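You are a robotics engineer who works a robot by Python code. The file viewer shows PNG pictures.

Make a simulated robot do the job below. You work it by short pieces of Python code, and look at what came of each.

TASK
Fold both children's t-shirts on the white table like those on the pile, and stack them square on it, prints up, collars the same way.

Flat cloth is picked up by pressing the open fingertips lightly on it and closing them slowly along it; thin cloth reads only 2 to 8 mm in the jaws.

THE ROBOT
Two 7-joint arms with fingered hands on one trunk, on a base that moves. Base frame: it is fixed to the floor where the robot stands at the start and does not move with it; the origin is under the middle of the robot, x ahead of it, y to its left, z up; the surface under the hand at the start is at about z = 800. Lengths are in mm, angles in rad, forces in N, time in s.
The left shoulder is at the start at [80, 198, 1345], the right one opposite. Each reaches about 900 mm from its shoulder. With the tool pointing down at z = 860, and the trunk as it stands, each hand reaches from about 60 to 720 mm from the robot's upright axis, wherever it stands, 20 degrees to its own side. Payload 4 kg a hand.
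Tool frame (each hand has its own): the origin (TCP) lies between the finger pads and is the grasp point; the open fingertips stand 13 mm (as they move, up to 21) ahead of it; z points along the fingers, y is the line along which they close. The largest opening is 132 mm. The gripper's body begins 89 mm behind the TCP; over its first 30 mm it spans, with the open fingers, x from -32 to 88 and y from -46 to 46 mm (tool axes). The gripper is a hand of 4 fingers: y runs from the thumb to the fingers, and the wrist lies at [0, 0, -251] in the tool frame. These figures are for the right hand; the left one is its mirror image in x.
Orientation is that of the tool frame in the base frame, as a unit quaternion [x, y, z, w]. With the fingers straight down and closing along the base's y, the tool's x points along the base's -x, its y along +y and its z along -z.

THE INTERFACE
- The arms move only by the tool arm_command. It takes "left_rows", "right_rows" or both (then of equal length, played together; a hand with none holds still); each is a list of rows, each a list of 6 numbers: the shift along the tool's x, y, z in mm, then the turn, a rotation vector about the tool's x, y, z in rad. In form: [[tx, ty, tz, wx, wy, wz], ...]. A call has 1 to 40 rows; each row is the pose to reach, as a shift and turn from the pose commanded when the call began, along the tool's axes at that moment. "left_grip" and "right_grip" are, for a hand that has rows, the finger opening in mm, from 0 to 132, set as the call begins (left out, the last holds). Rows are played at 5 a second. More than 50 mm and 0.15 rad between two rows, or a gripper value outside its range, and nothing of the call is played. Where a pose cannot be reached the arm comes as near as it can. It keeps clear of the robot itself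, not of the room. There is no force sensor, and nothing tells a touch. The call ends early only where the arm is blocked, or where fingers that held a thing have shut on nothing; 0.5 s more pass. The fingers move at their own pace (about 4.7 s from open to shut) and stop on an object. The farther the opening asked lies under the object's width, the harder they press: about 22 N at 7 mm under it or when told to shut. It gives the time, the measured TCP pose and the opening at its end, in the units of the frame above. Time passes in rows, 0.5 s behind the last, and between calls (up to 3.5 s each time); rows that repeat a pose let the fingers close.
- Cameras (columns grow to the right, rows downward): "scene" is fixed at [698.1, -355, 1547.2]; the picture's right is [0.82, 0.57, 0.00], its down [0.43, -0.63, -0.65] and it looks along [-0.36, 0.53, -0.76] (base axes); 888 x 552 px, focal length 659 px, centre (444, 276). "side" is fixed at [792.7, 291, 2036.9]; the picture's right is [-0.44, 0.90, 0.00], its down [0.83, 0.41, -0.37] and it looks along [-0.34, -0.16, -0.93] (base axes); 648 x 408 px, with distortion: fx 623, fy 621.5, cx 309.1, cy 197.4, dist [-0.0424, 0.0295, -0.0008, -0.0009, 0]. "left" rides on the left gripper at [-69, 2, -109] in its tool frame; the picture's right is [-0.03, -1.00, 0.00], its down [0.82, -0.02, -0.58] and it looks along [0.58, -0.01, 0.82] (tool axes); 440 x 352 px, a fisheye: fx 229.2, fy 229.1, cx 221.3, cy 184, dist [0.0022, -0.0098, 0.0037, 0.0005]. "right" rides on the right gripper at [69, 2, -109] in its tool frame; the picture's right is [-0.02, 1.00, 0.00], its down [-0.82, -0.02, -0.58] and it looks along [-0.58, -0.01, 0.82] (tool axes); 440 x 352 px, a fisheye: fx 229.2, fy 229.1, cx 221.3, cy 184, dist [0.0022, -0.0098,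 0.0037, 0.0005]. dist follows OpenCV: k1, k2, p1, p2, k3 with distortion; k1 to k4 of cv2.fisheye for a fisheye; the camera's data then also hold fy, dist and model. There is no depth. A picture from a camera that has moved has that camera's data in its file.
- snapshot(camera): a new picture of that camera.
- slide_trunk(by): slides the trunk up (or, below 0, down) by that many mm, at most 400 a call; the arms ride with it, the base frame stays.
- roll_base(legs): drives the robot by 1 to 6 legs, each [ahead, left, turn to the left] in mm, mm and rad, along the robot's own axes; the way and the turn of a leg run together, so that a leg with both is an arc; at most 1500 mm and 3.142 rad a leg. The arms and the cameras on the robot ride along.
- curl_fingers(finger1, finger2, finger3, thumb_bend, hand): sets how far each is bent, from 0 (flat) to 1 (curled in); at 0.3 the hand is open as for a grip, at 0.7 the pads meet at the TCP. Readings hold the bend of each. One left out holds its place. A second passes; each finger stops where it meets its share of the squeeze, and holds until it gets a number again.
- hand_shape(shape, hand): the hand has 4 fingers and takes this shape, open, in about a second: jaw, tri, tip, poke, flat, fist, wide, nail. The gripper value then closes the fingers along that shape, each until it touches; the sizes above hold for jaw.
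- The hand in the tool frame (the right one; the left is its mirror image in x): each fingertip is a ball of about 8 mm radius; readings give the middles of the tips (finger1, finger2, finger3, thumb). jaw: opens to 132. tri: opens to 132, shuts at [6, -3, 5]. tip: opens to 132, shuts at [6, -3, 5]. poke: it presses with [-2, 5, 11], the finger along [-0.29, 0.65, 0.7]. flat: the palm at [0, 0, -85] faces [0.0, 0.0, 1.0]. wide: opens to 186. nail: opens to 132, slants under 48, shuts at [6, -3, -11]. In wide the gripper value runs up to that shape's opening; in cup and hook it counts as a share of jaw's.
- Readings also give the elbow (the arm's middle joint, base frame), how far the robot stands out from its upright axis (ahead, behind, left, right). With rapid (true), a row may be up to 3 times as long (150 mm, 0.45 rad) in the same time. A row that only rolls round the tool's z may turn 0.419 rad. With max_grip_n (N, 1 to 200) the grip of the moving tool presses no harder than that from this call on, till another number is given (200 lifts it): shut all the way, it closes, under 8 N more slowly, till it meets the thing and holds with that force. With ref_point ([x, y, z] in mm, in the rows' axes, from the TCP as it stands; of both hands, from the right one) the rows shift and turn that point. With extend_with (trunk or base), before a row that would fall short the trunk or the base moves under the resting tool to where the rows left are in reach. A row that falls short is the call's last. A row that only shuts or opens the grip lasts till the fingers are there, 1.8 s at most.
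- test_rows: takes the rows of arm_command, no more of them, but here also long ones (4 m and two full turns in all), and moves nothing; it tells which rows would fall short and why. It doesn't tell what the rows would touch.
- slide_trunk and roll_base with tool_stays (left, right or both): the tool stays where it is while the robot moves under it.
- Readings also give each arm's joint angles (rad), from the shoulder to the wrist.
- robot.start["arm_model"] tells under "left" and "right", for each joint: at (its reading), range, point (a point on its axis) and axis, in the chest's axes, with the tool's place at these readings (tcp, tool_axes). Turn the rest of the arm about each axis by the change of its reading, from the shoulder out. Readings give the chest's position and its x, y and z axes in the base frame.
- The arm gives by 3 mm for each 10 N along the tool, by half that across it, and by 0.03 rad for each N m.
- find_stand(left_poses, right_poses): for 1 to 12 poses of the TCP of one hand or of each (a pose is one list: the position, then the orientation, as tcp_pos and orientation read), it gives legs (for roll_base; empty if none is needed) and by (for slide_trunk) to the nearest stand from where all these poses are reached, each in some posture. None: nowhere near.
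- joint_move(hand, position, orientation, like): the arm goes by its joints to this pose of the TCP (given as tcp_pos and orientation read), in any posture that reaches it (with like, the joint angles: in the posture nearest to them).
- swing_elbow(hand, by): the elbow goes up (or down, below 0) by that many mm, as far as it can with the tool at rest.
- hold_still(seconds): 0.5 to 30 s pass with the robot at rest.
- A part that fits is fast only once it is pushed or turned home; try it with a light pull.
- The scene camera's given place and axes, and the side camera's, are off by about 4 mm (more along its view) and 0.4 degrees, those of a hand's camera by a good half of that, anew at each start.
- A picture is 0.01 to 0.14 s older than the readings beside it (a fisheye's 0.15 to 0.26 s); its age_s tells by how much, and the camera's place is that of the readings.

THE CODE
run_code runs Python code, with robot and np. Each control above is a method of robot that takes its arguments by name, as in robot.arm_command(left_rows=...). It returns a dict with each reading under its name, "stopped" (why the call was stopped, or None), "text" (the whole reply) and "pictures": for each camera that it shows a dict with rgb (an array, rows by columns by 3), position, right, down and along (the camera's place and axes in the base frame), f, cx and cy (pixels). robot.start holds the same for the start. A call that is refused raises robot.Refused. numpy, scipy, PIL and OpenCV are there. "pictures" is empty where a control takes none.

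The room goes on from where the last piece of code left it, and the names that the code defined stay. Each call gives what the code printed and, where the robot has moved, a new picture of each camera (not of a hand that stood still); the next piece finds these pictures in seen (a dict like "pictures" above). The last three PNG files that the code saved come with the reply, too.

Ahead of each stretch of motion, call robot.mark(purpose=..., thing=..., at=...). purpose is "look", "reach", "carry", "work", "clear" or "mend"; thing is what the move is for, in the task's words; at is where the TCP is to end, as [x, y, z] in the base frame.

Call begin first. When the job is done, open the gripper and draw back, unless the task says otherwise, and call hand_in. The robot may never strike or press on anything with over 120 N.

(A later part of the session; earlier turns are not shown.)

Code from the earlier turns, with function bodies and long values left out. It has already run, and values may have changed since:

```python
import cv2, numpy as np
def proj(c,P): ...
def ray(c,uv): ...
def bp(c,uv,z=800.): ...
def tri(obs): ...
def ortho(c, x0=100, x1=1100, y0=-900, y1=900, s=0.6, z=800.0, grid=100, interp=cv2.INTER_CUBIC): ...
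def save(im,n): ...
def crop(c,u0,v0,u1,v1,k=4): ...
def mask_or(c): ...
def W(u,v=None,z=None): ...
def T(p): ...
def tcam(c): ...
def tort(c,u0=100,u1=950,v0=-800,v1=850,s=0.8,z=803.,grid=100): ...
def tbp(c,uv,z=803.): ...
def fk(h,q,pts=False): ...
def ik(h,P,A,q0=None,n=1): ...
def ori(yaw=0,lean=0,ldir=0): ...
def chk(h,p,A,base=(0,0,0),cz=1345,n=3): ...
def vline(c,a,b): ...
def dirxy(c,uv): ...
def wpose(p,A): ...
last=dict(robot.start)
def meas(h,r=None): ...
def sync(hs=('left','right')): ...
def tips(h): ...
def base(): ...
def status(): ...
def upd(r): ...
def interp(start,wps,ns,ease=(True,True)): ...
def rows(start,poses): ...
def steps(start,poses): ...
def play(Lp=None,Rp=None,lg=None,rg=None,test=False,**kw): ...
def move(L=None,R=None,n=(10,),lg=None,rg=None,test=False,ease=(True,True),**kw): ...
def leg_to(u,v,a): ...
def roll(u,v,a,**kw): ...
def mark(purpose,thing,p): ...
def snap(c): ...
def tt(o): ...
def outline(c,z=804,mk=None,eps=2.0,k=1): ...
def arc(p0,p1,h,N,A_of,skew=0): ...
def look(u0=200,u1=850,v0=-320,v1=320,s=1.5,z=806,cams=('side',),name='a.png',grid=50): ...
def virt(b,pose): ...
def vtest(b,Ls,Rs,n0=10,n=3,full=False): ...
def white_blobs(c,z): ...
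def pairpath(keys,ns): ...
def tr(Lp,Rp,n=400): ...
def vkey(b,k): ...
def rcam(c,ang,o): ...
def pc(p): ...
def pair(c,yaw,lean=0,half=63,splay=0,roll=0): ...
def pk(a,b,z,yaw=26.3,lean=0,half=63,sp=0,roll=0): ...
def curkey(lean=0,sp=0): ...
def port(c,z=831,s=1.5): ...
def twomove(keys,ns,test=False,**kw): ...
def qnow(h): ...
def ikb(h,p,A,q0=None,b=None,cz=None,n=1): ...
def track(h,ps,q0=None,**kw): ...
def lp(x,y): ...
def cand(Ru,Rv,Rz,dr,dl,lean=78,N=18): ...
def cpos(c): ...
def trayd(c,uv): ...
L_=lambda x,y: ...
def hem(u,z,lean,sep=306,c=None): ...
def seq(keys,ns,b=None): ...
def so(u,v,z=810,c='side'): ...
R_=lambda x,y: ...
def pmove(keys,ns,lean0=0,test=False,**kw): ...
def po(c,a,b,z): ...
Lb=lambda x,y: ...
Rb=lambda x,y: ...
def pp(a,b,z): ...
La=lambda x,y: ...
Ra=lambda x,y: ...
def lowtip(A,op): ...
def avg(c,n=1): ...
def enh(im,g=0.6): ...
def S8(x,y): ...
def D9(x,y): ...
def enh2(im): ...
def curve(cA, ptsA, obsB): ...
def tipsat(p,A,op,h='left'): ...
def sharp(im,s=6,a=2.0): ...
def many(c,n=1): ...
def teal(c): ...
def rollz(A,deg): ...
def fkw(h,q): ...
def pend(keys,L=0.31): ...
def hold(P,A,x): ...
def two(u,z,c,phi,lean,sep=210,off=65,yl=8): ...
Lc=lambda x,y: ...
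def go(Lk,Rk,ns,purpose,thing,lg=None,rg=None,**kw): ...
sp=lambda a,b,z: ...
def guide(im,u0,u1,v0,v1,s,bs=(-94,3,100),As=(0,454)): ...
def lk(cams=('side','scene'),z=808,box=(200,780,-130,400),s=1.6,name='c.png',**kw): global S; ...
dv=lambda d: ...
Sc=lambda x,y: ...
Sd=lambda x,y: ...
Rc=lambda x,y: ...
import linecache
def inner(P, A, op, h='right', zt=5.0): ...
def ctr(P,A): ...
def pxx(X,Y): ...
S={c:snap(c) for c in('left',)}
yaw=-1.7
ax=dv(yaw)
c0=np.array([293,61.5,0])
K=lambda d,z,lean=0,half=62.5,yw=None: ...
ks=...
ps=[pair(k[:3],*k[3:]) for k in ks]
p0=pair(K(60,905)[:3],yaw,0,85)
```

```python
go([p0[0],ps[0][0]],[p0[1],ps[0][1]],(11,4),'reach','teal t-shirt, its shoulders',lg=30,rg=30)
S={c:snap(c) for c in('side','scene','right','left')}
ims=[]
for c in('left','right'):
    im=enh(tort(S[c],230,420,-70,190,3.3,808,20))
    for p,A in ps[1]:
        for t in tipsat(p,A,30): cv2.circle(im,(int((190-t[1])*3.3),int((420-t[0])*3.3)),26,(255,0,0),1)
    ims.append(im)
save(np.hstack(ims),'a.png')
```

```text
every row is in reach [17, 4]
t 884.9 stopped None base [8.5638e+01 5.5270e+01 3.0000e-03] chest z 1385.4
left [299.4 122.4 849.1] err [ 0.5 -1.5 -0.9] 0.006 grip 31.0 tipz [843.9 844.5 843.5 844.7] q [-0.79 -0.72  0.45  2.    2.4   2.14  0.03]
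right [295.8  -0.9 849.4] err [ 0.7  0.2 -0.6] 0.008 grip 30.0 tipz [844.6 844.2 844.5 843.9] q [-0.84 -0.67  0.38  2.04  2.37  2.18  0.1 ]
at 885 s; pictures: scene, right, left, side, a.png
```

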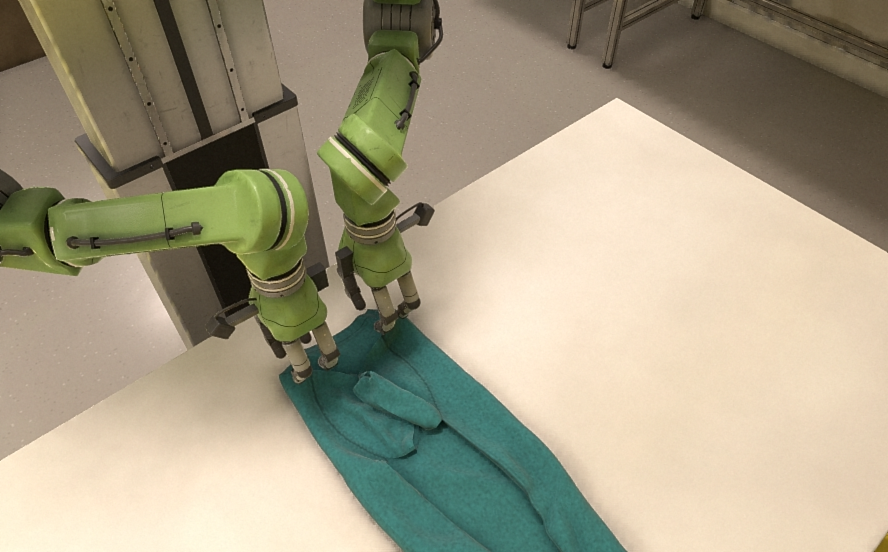

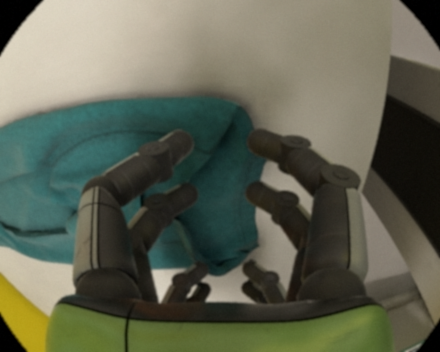

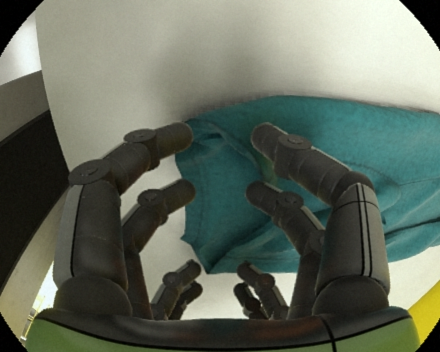

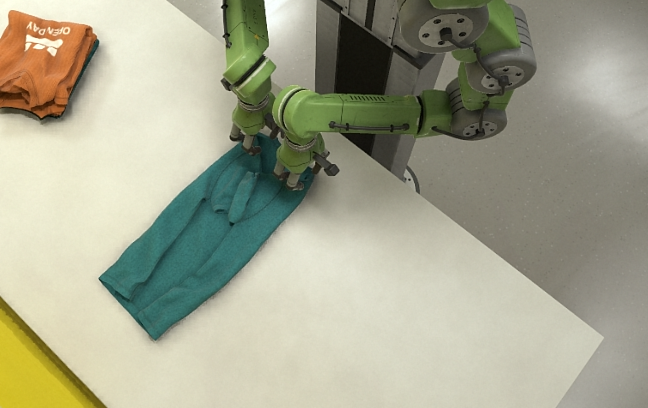

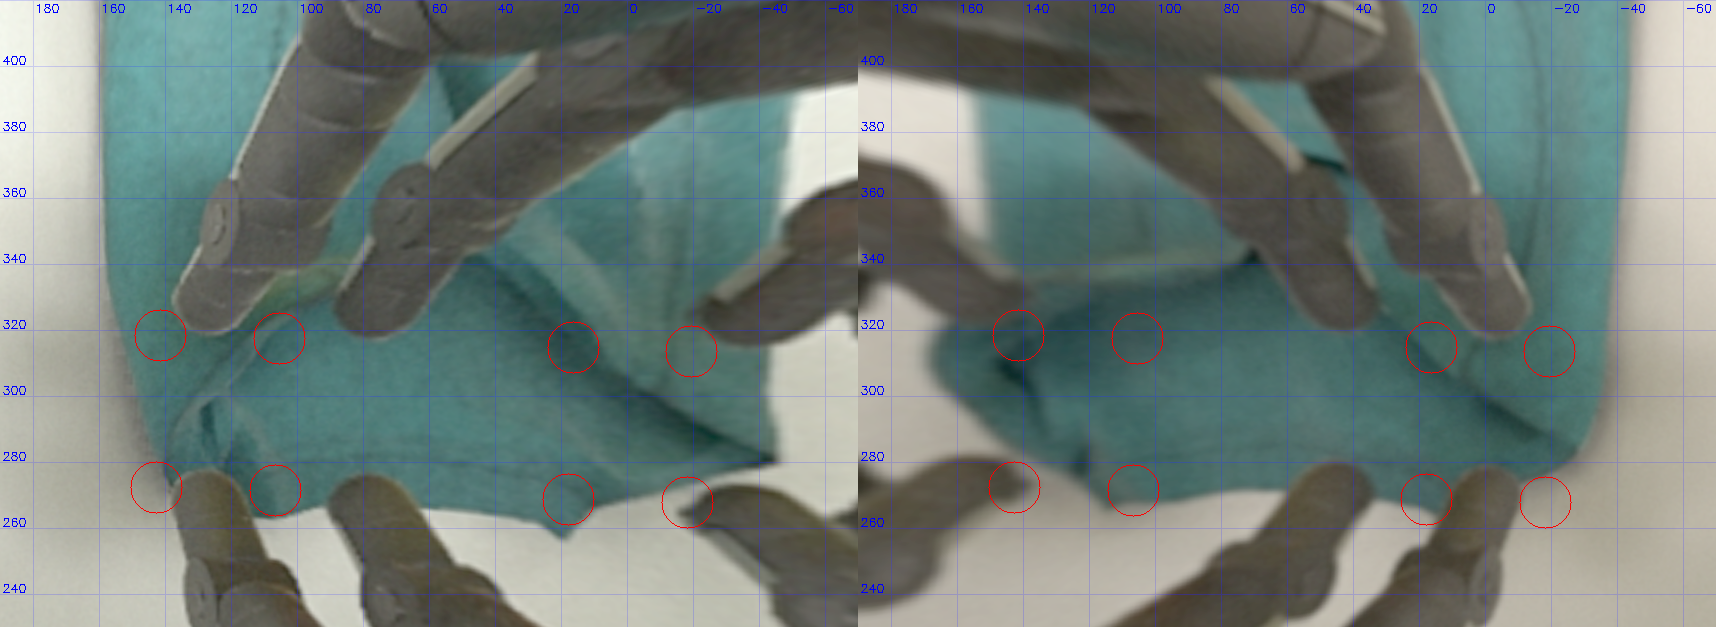

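```python
c0=np.array([296,59.5,0])
mark('reach','teal t-shirt, its shoulders',pair(K(0,814.5)[:3],yaw,0,62)[1][0])
pmove([K(0,814.5,half=62)],(4,))
q=pair(K(13,815.3)[:3],yaw,0,62)
mark('work','teal t-shirt, pinch its shoulders',q[1][0])
move([q[0],q[0]],[q[1],q[1]],n=(4,3),lg=0,rg=0,ease=(False,True)); status(); print(last['left_fingertips'],last['right_fingertips'])
mark('work','teal t-shirt, fold it in half',pair(K(409,842)[:3],yaw,0,62)[1][0])
pmove([K(27,870,half=62)],(4,)); print(last['left_fingertips'],last['right_fingertips'])
S={c:snap(c) for c in('side','scene','right','left')}
save(enh(np.hstack([crop(S['left'],110,60,330,320,4),crop(S['right'],110,60,330,320,4)])),'a.png'); save(enh(crop(S['scene'],240,240,500,480,4)),'b.png')
```

```text
every row is in reach [11.652  0.   ]
t 886.1 stopped None base [8.5638e+01 5.5270e+01 3.0000e-03] chest z 1385.7
left [299.2 120.1 816.4] err [ 1.4 -1.4  1.9] 0.009 grip 31.4 tipz [811.2 811.6 810.8 812.2] q [-0.81 -0.68  0.38  1.94  2.48  1.99  0.12]
right [295.   -1.5 816.5] err [0.8 0.9 2. ] 0.01 grip 30.7 tipz [811.5 811.3 812.1 811.1] q [-0.84 -0.63  0.3   1.98  2.46  2.03  0.2 ]
t 888.0 stopped None base [8.5638e+01 5.5270e+01 3.0000e-03] chest z 1385.3
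left [312.3 119.1 817.4] err [ 1.5 -2.   2.1] 0.012 grip 0.7 tipz [812.3 811.4 812.4 812.3] q [-0.76 -0.65  0.39  1.92  2.47  2.01  0.06]
right [308.8  -1.6 817.8] err [1.6 1.3 2.5] 0.01 grip 0.0 tipz [811.9 810.9 812.  811.9] q [-0.79 -0.61  0.31  1.96  2.45  2.04  0.14]
[[-17.4, 8.6, 4.9], [18.1, 8.8, 6.0], [18.1, -7.4, 5.2], [-18.7, -8.5, 5.0]] [[18.3, 10.6, 5.9], [-18.5, 7.7, 6.8], [-18.2, -7.5, 5.8], [19.0, -7.3, 6.0]]
every row is in reach [18.483  0.   ]
t 889.4 stopped None base [8.5638e+01 5.5270e+01 3.0000e-03] chest z 1385.3
left [326.2 119.4 869.4] err [ 1.4 -1.2 -0.6] 0.006 grip 1.0 tipz [864.4 863.8 864.3 864.8] q [-0.71 -0.69  0.53  1.97  2.33  2.26 -0.13]
right [321.9  -2.9 869.6] err [ 0.7  0.3 -0.4] 0.008 grip 0.0 tipz [863.9 863.2 863.7 863.7] q [-0.74 -0.65  0.46  2.01  2.29  2.31 -0.08]
[[-17.4, 8.6, 4.9], [18.0, 7.4, 5.6], [18.1, -7.4, 5.2], [-18.6, -8.3, 4.6]] [[18.4, 9.3, 5.8], [-17.8, 6.2, 6.3], [-18.2, -7.5, 5.8], [19.0, -7.3, 6.0]]
at 889 s; pictures: scene, right, left, side, a.png, b.png
```

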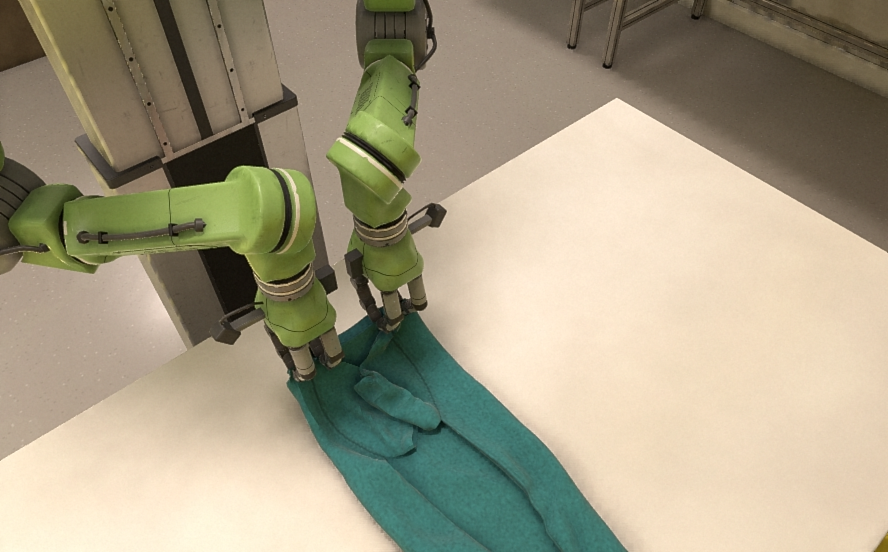

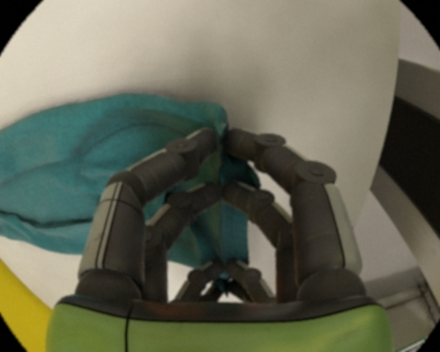

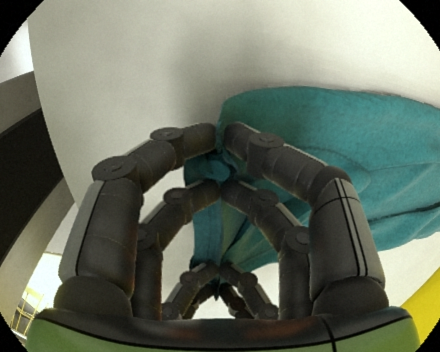

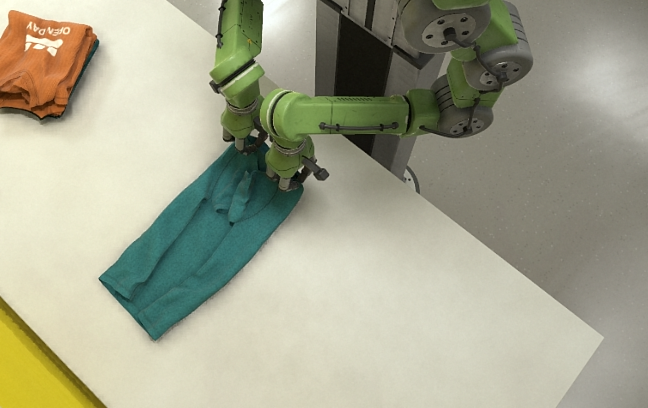

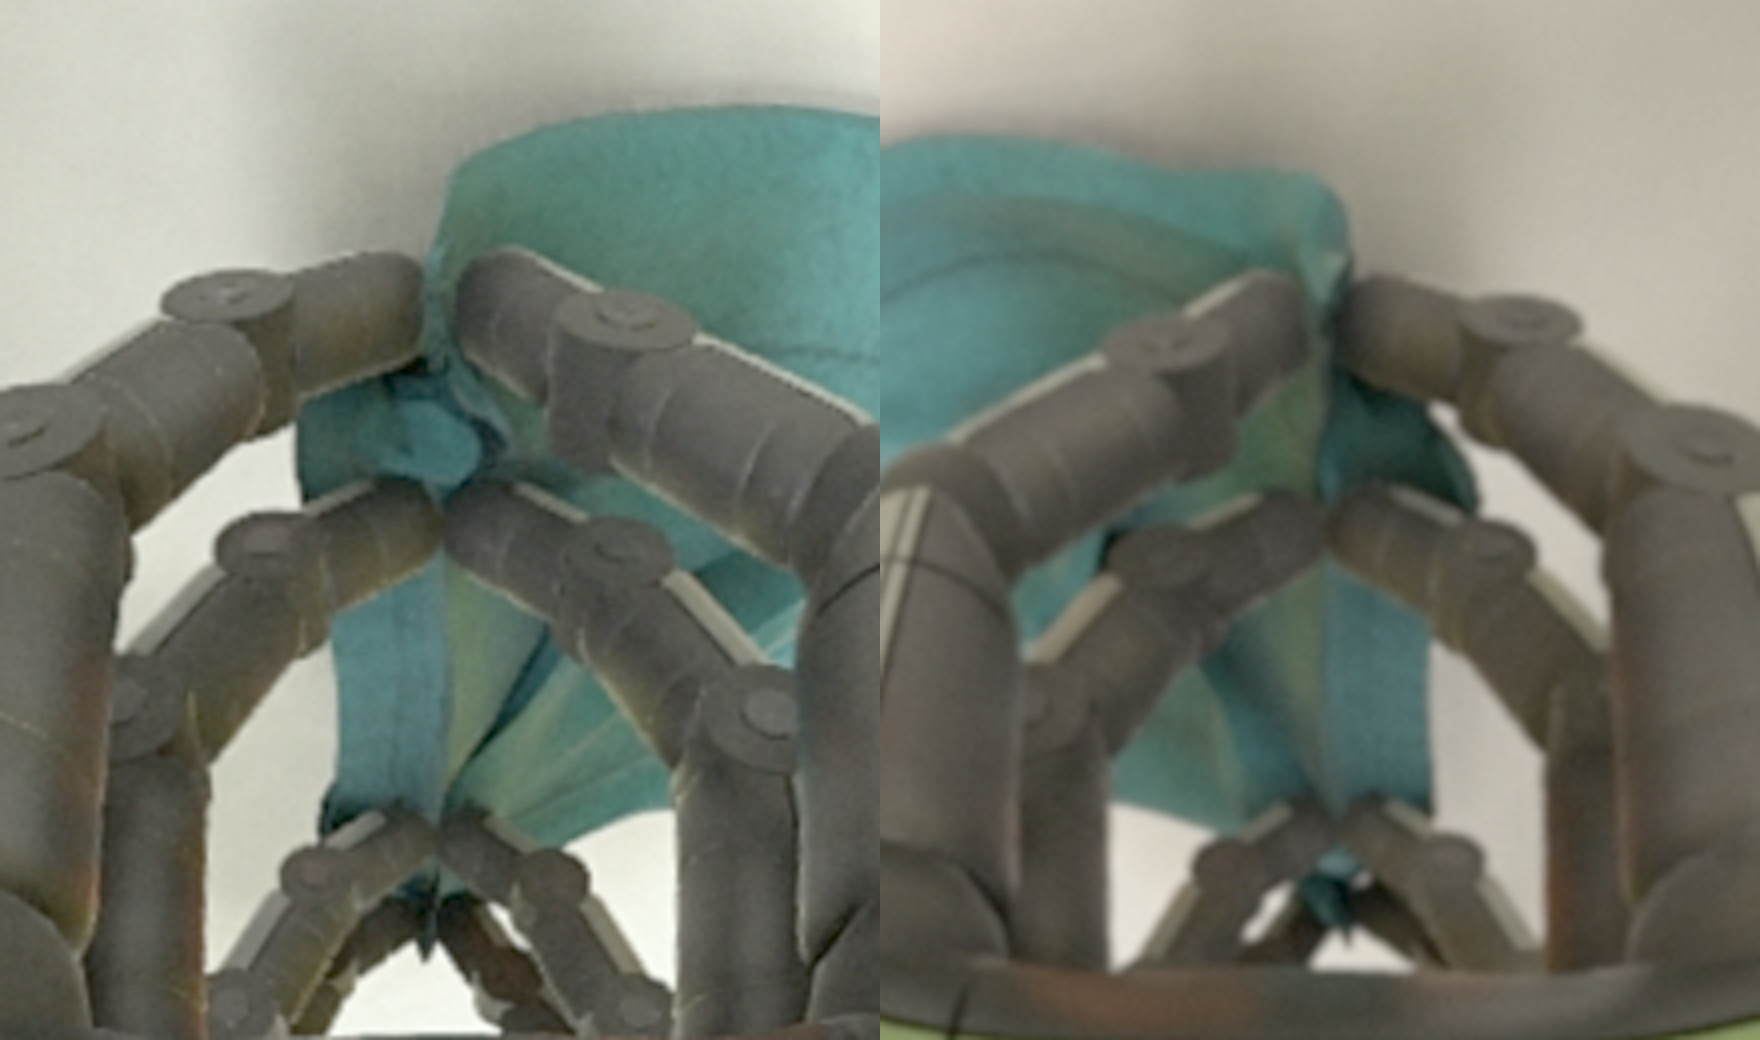

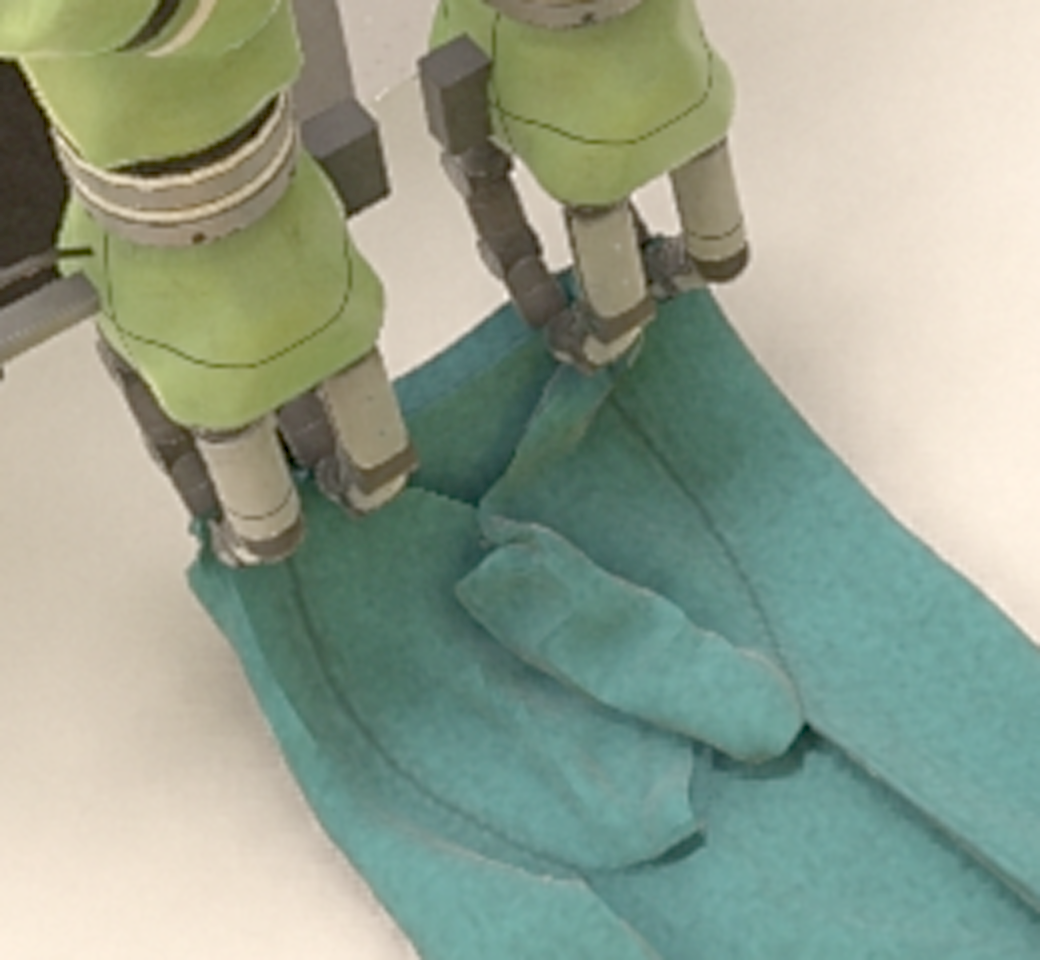

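```python
ks=[K(90,950,0,62),K(200,986,0,62),K(314,942,-3,62),K(380,872,-4,62)]
ks=[(k[0],k[1]+dvv,*k[2:]) for k,dvv in zip(ks,(0,0,1,2))]
if pmove(ks,(4,5,5,5)):
    lk(box=(420,800,-110,220),bs=(-97,0,97),As=(237,474),s=2.4,z=815)
    save(enh(np.hstack([crop(S['left'],0,60,440,320,2),crop(S['right'],0,60,440,320,2)])),'b.png')
```

```text
every row is in reach [3.1386e+01 1.4000e-02]
t 894.4 stopped None base [8.5638e+01 5.5270e+01 3.0000e-03] chest z 1385.3
left [678.5 111.5 872. ] err [ 0.8 -0.7  0. ] 0.004 grip 1.0 tipz [866.4 866.  867.4 867.9] q [-0.28  0.38  0.35  0.93  2.49  1.95 -0.39]
right [675.  -11.7 872. ] err [1. 0. 0.] 0.009 grip 0.0 tipz [865.7 865.1 866.6 866.7] q [-0.26  0.36  0.33  1.    2.46  1.99 -0.36]
at 895 s; pictures: scene, right, left, side, c.png, b.png
```

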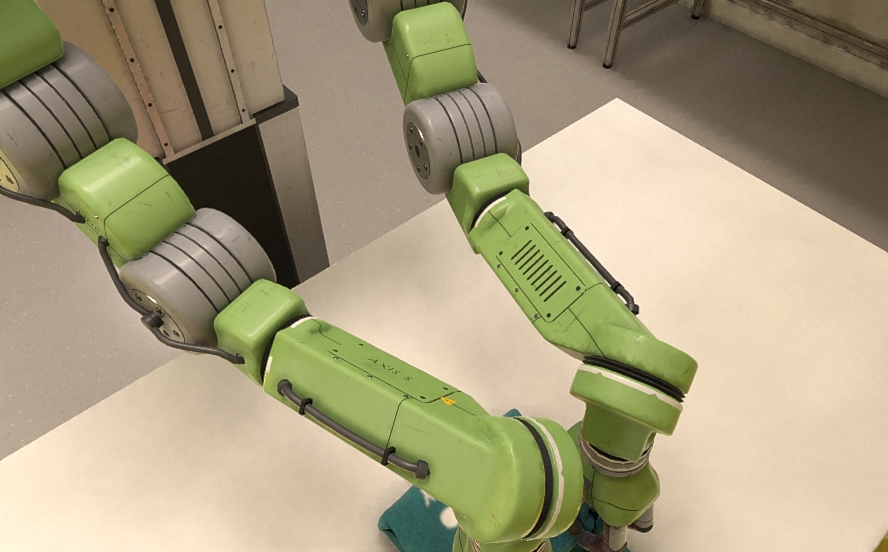

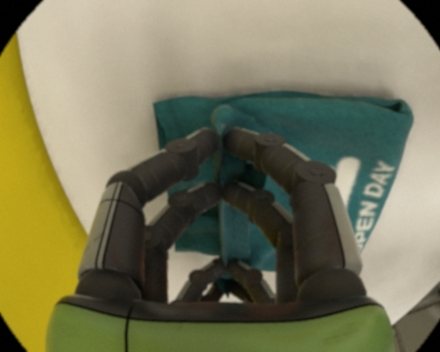

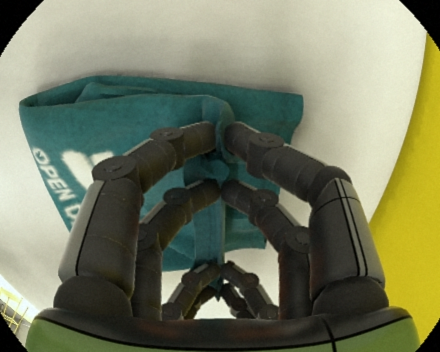

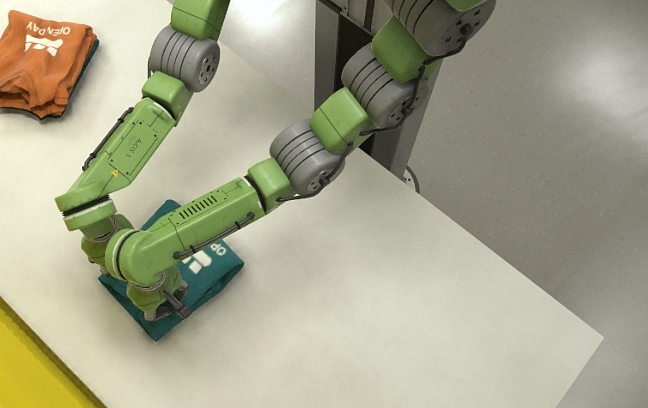

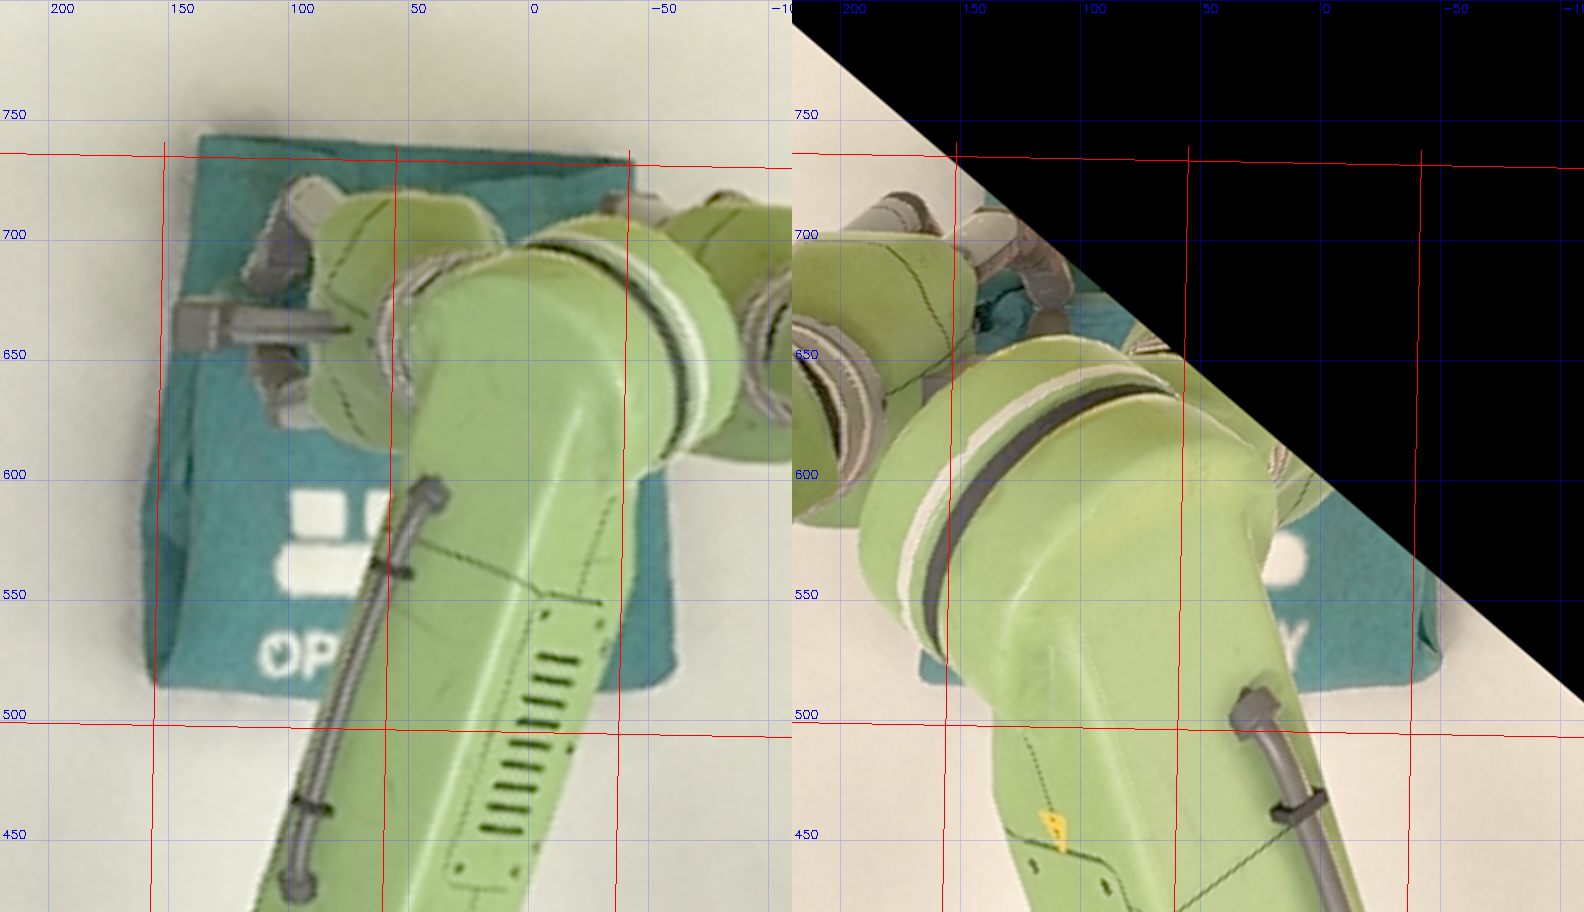

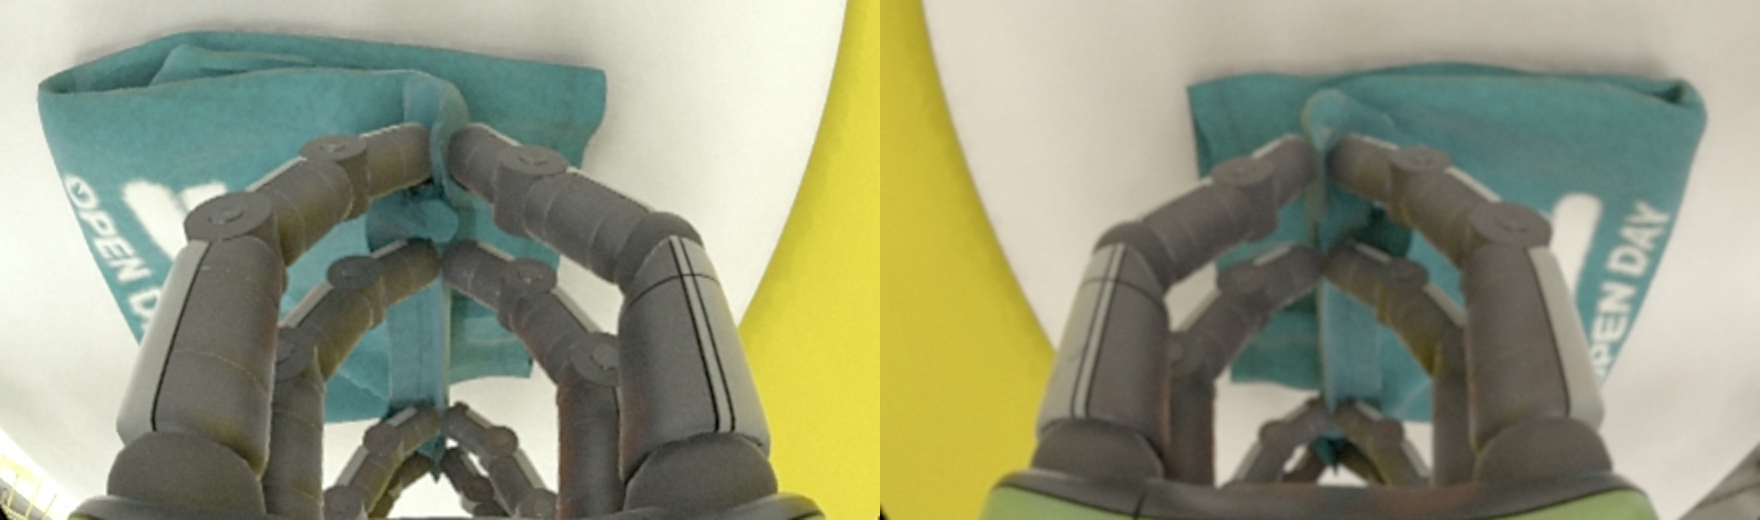

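```python
c0=np.array([296,61.5,0])
pmove([K(403,843,-3,62)],(4,))
q=pair(K(404,846)[:3],yaw,-3,62)
mark('clear','teal t-shirt, its shoulders',q[1][0])
move([q[0]],[q[1]],n=(8,),lg=46,rg=46); status()
S={c:snap(c) for c in('side','scene','right','left')}
save(enh(np.hstack([crop(S['left'],90,60,350,320,3.6),crop(S['right'],90,60,350,320,3.6)])),'b.png')
save(np.hstack([enh(tort(S[c],480,790,-90,190,3,828,20)) for c in('left','right')]),'a.png')
```

```text
every row is in reach [1.2116e+01 6.0000e-03]
t 895.8 stopped None base [8.5638e+01 5.5270e+01 3.0000e-03] chest z 1385.3
left [701.8 110.6 843.3] err [ 1.2 -0.9  0.3] 0.005 grip 1.0 tipz [837.9 837.4 838.5 839. ] q [-0.27  0.58  0.2   0.74  2.59  1.76 -0.3 ]
right [697.5 -12.6 843.3] err [ 0.5 -0.2  0.3] 0.008 grip 0.0 tipz [837.1 836.5 837.8 837.9] q [-0.25  0.53  0.2   0.82  2.56  1.8  -0.29]
t 898.3 stopped None base [8.5638e+01 5.5270e+01 3.0000e-03] chest z 1385.3
left [702.9 111.2 846.1] err [ 1.3 -0.3  0.1] 0.005 grip 45.2 tipz [839.9 840.2 843.2 841.5] q [-0.27  0.57  0.2   0.74  2.58  1.77 -0.31]
right [698.4 -12.6 845.5] err [ 0.4 -0.1 -0.5] 0.008 grip 46.2 tipz [839.3 839.1 841.8 841.4] q [-0.25  0.53  0.2   0.82  2.55  1.81 -0.29]
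at 898 s; pictures: scene, right, left, side, b.png, a.png
```

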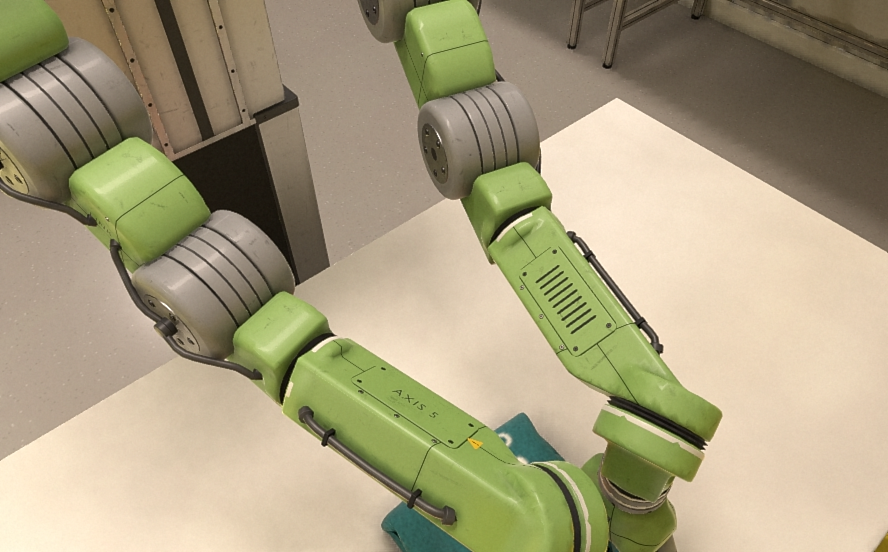

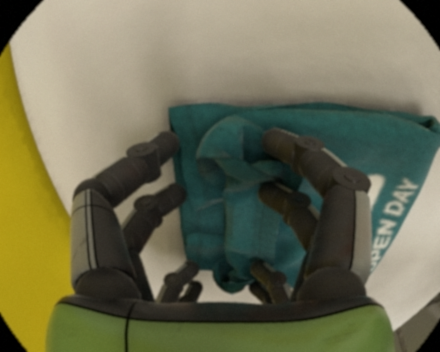

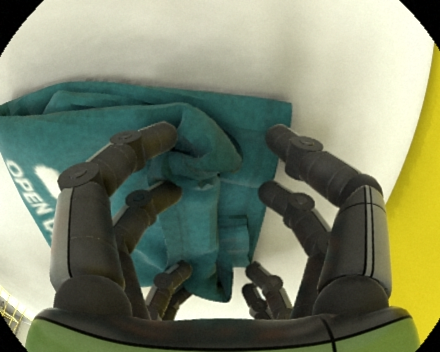

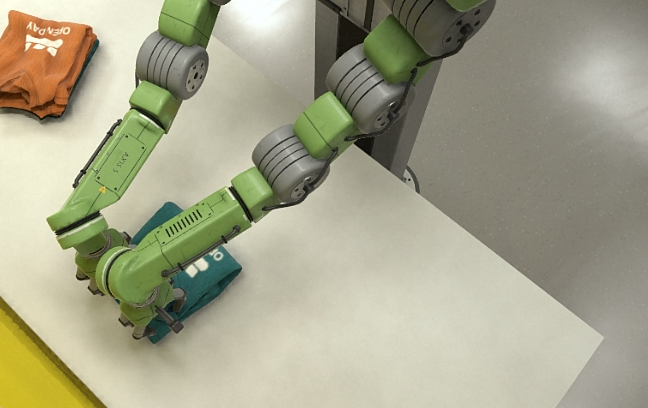

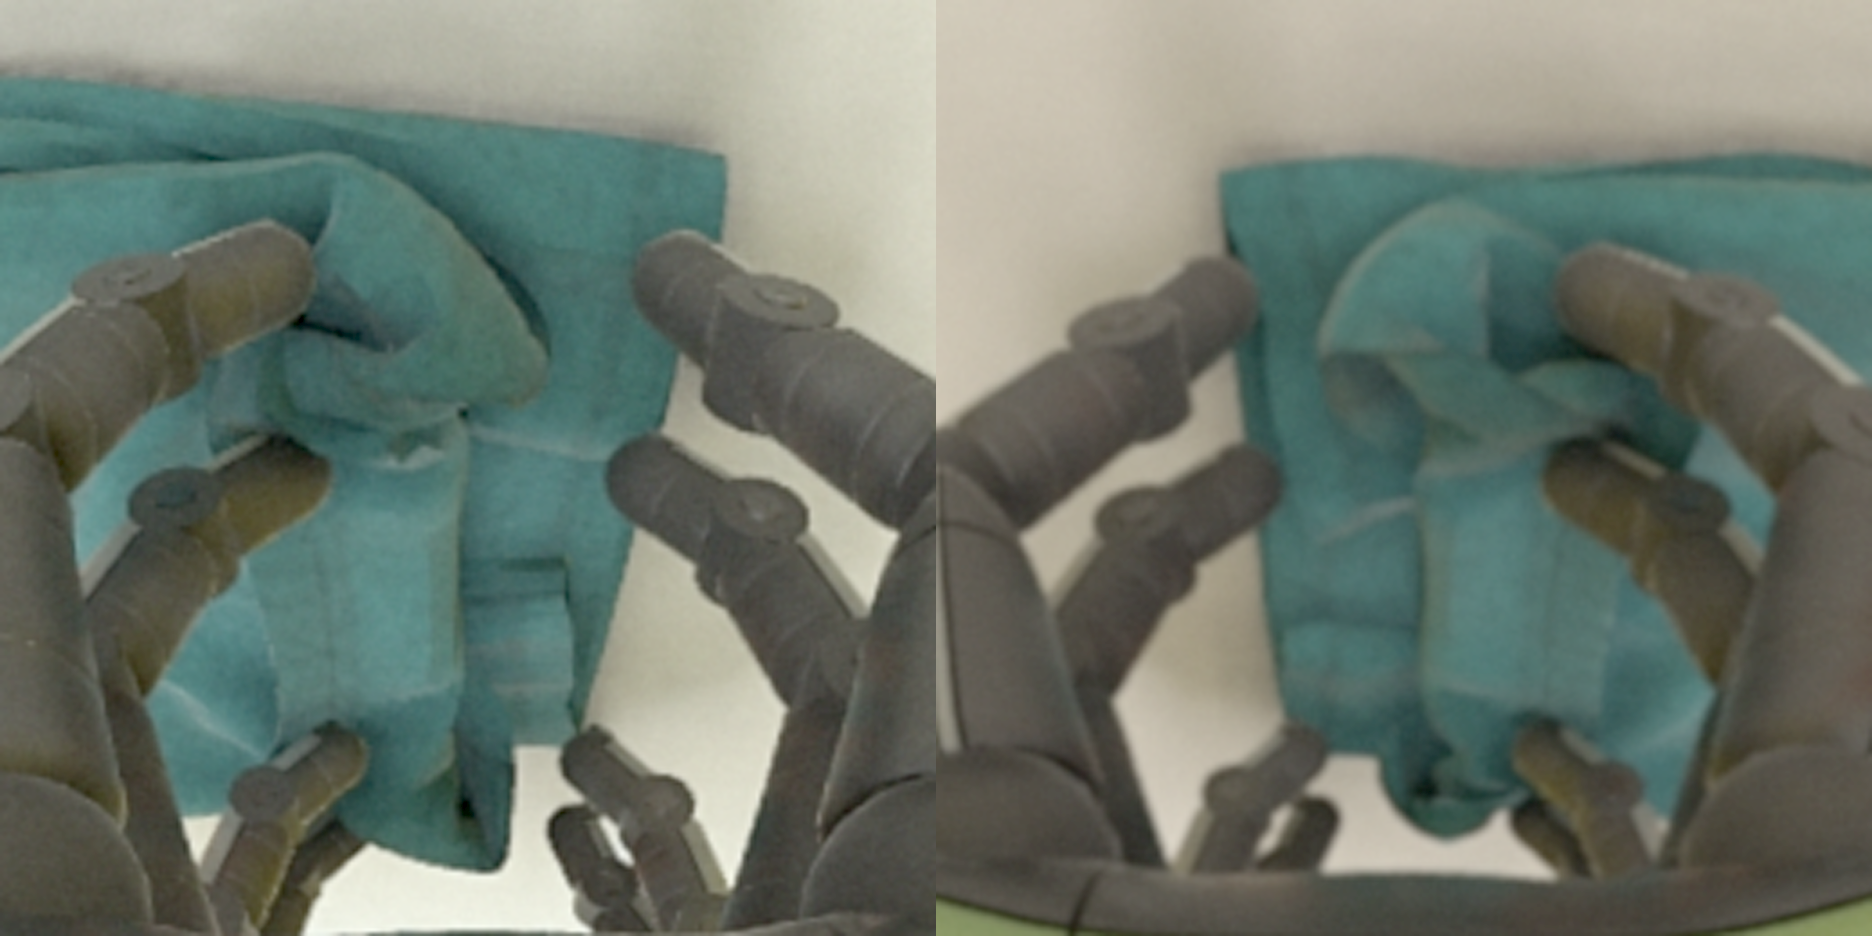

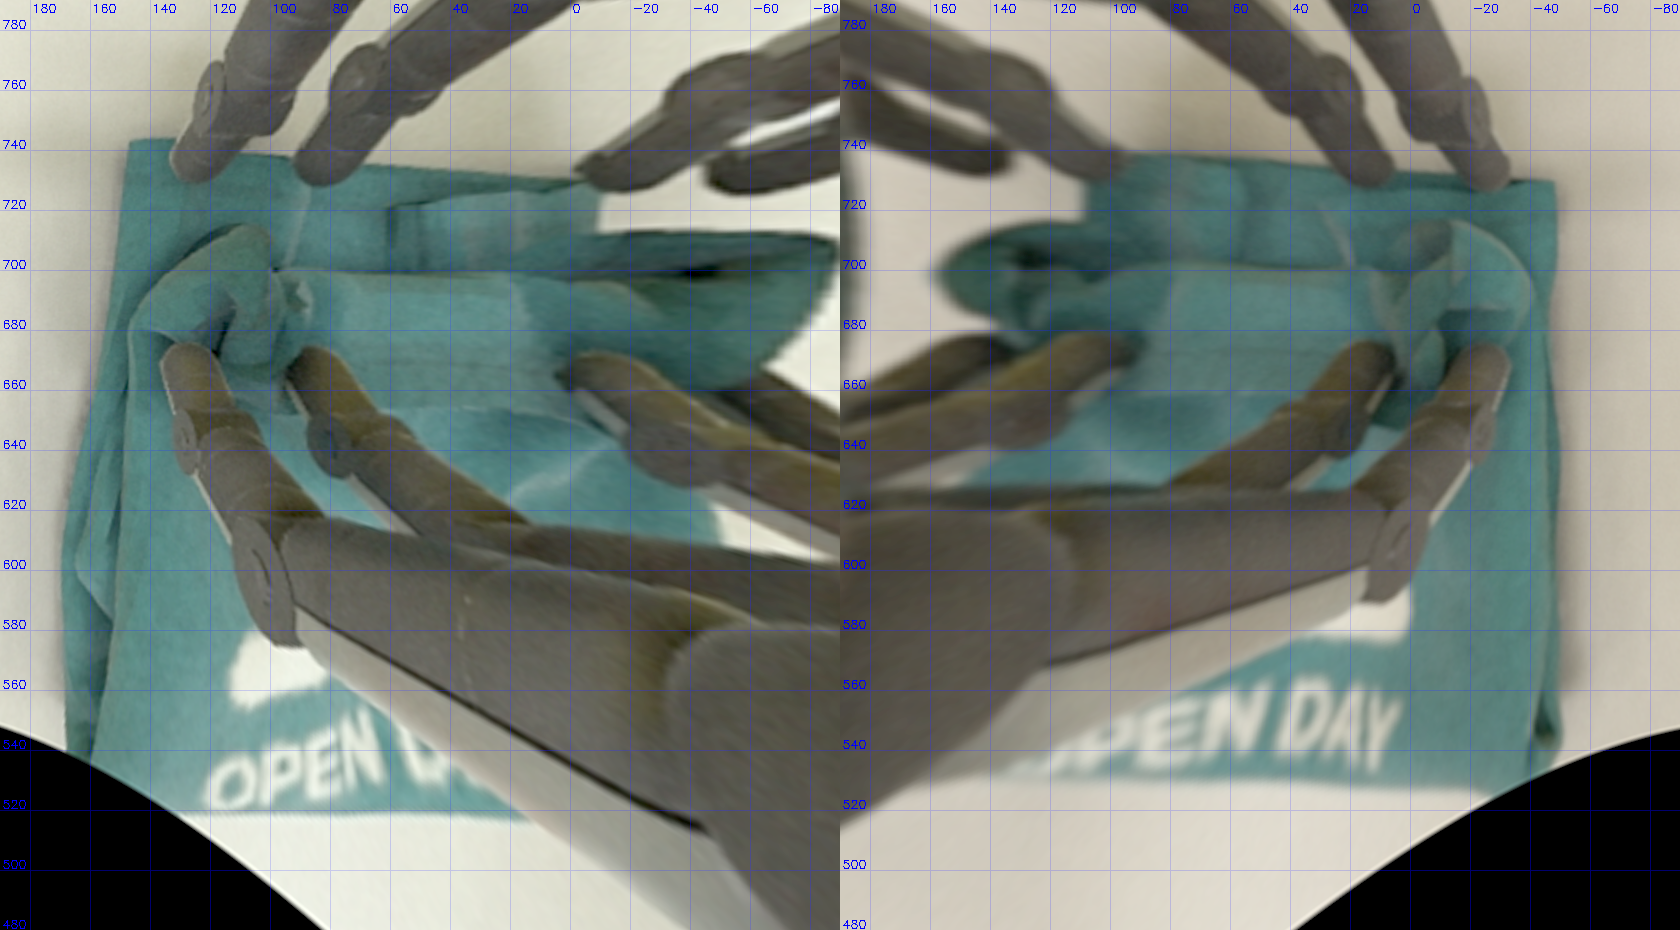

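```python
mark('work','teal t-shirt, roll its collar out flat',pair(K(478,842)[:3],yaw,0,62)[1][0])
pmove([K(408,840.5,-5,62),K(446,842.5,-10,62)],(2,6),lg=36,rg=36)
S={c:snap(c) for c in('side','scene','right','left')}
save(enh(np.hstack([crop(S['left'],60,60,320,320,3.6),crop(S['right'],120,60,380,320,3.6)])),'b.png')
save(np.hstack([enh(tort(S[c],480,790,-90,190,2.2,828,20)) for c in('left','right','side')]),'a.png')
```

```text
every row is in reach [8.482 0.02 ]
t 900.5 stopped None base [8.5638e+01 5.5270e+01 3.0000e-03] chest z 1385.3
left [745.1 109.4 842.7] err [ 1.5 -0.9  0.2] 0.005 grip 35.0 tipz [833.3 833.  841.8 841.7] q [-0.26  0.68  0.11  0.68  2.65  1.53 -0.21]
right [740.2 -13.9 842.1] err [ 0.3 -0.1 -0.4] 0.007 grip 36.3 tipz [832.6 832.7 841.7 842.5] q [-0.24  0.62  0.12  0.75  2.62  1.58 -0.19]
at 901 s; pictures: scene, right, left, side, b.png, a.png
```

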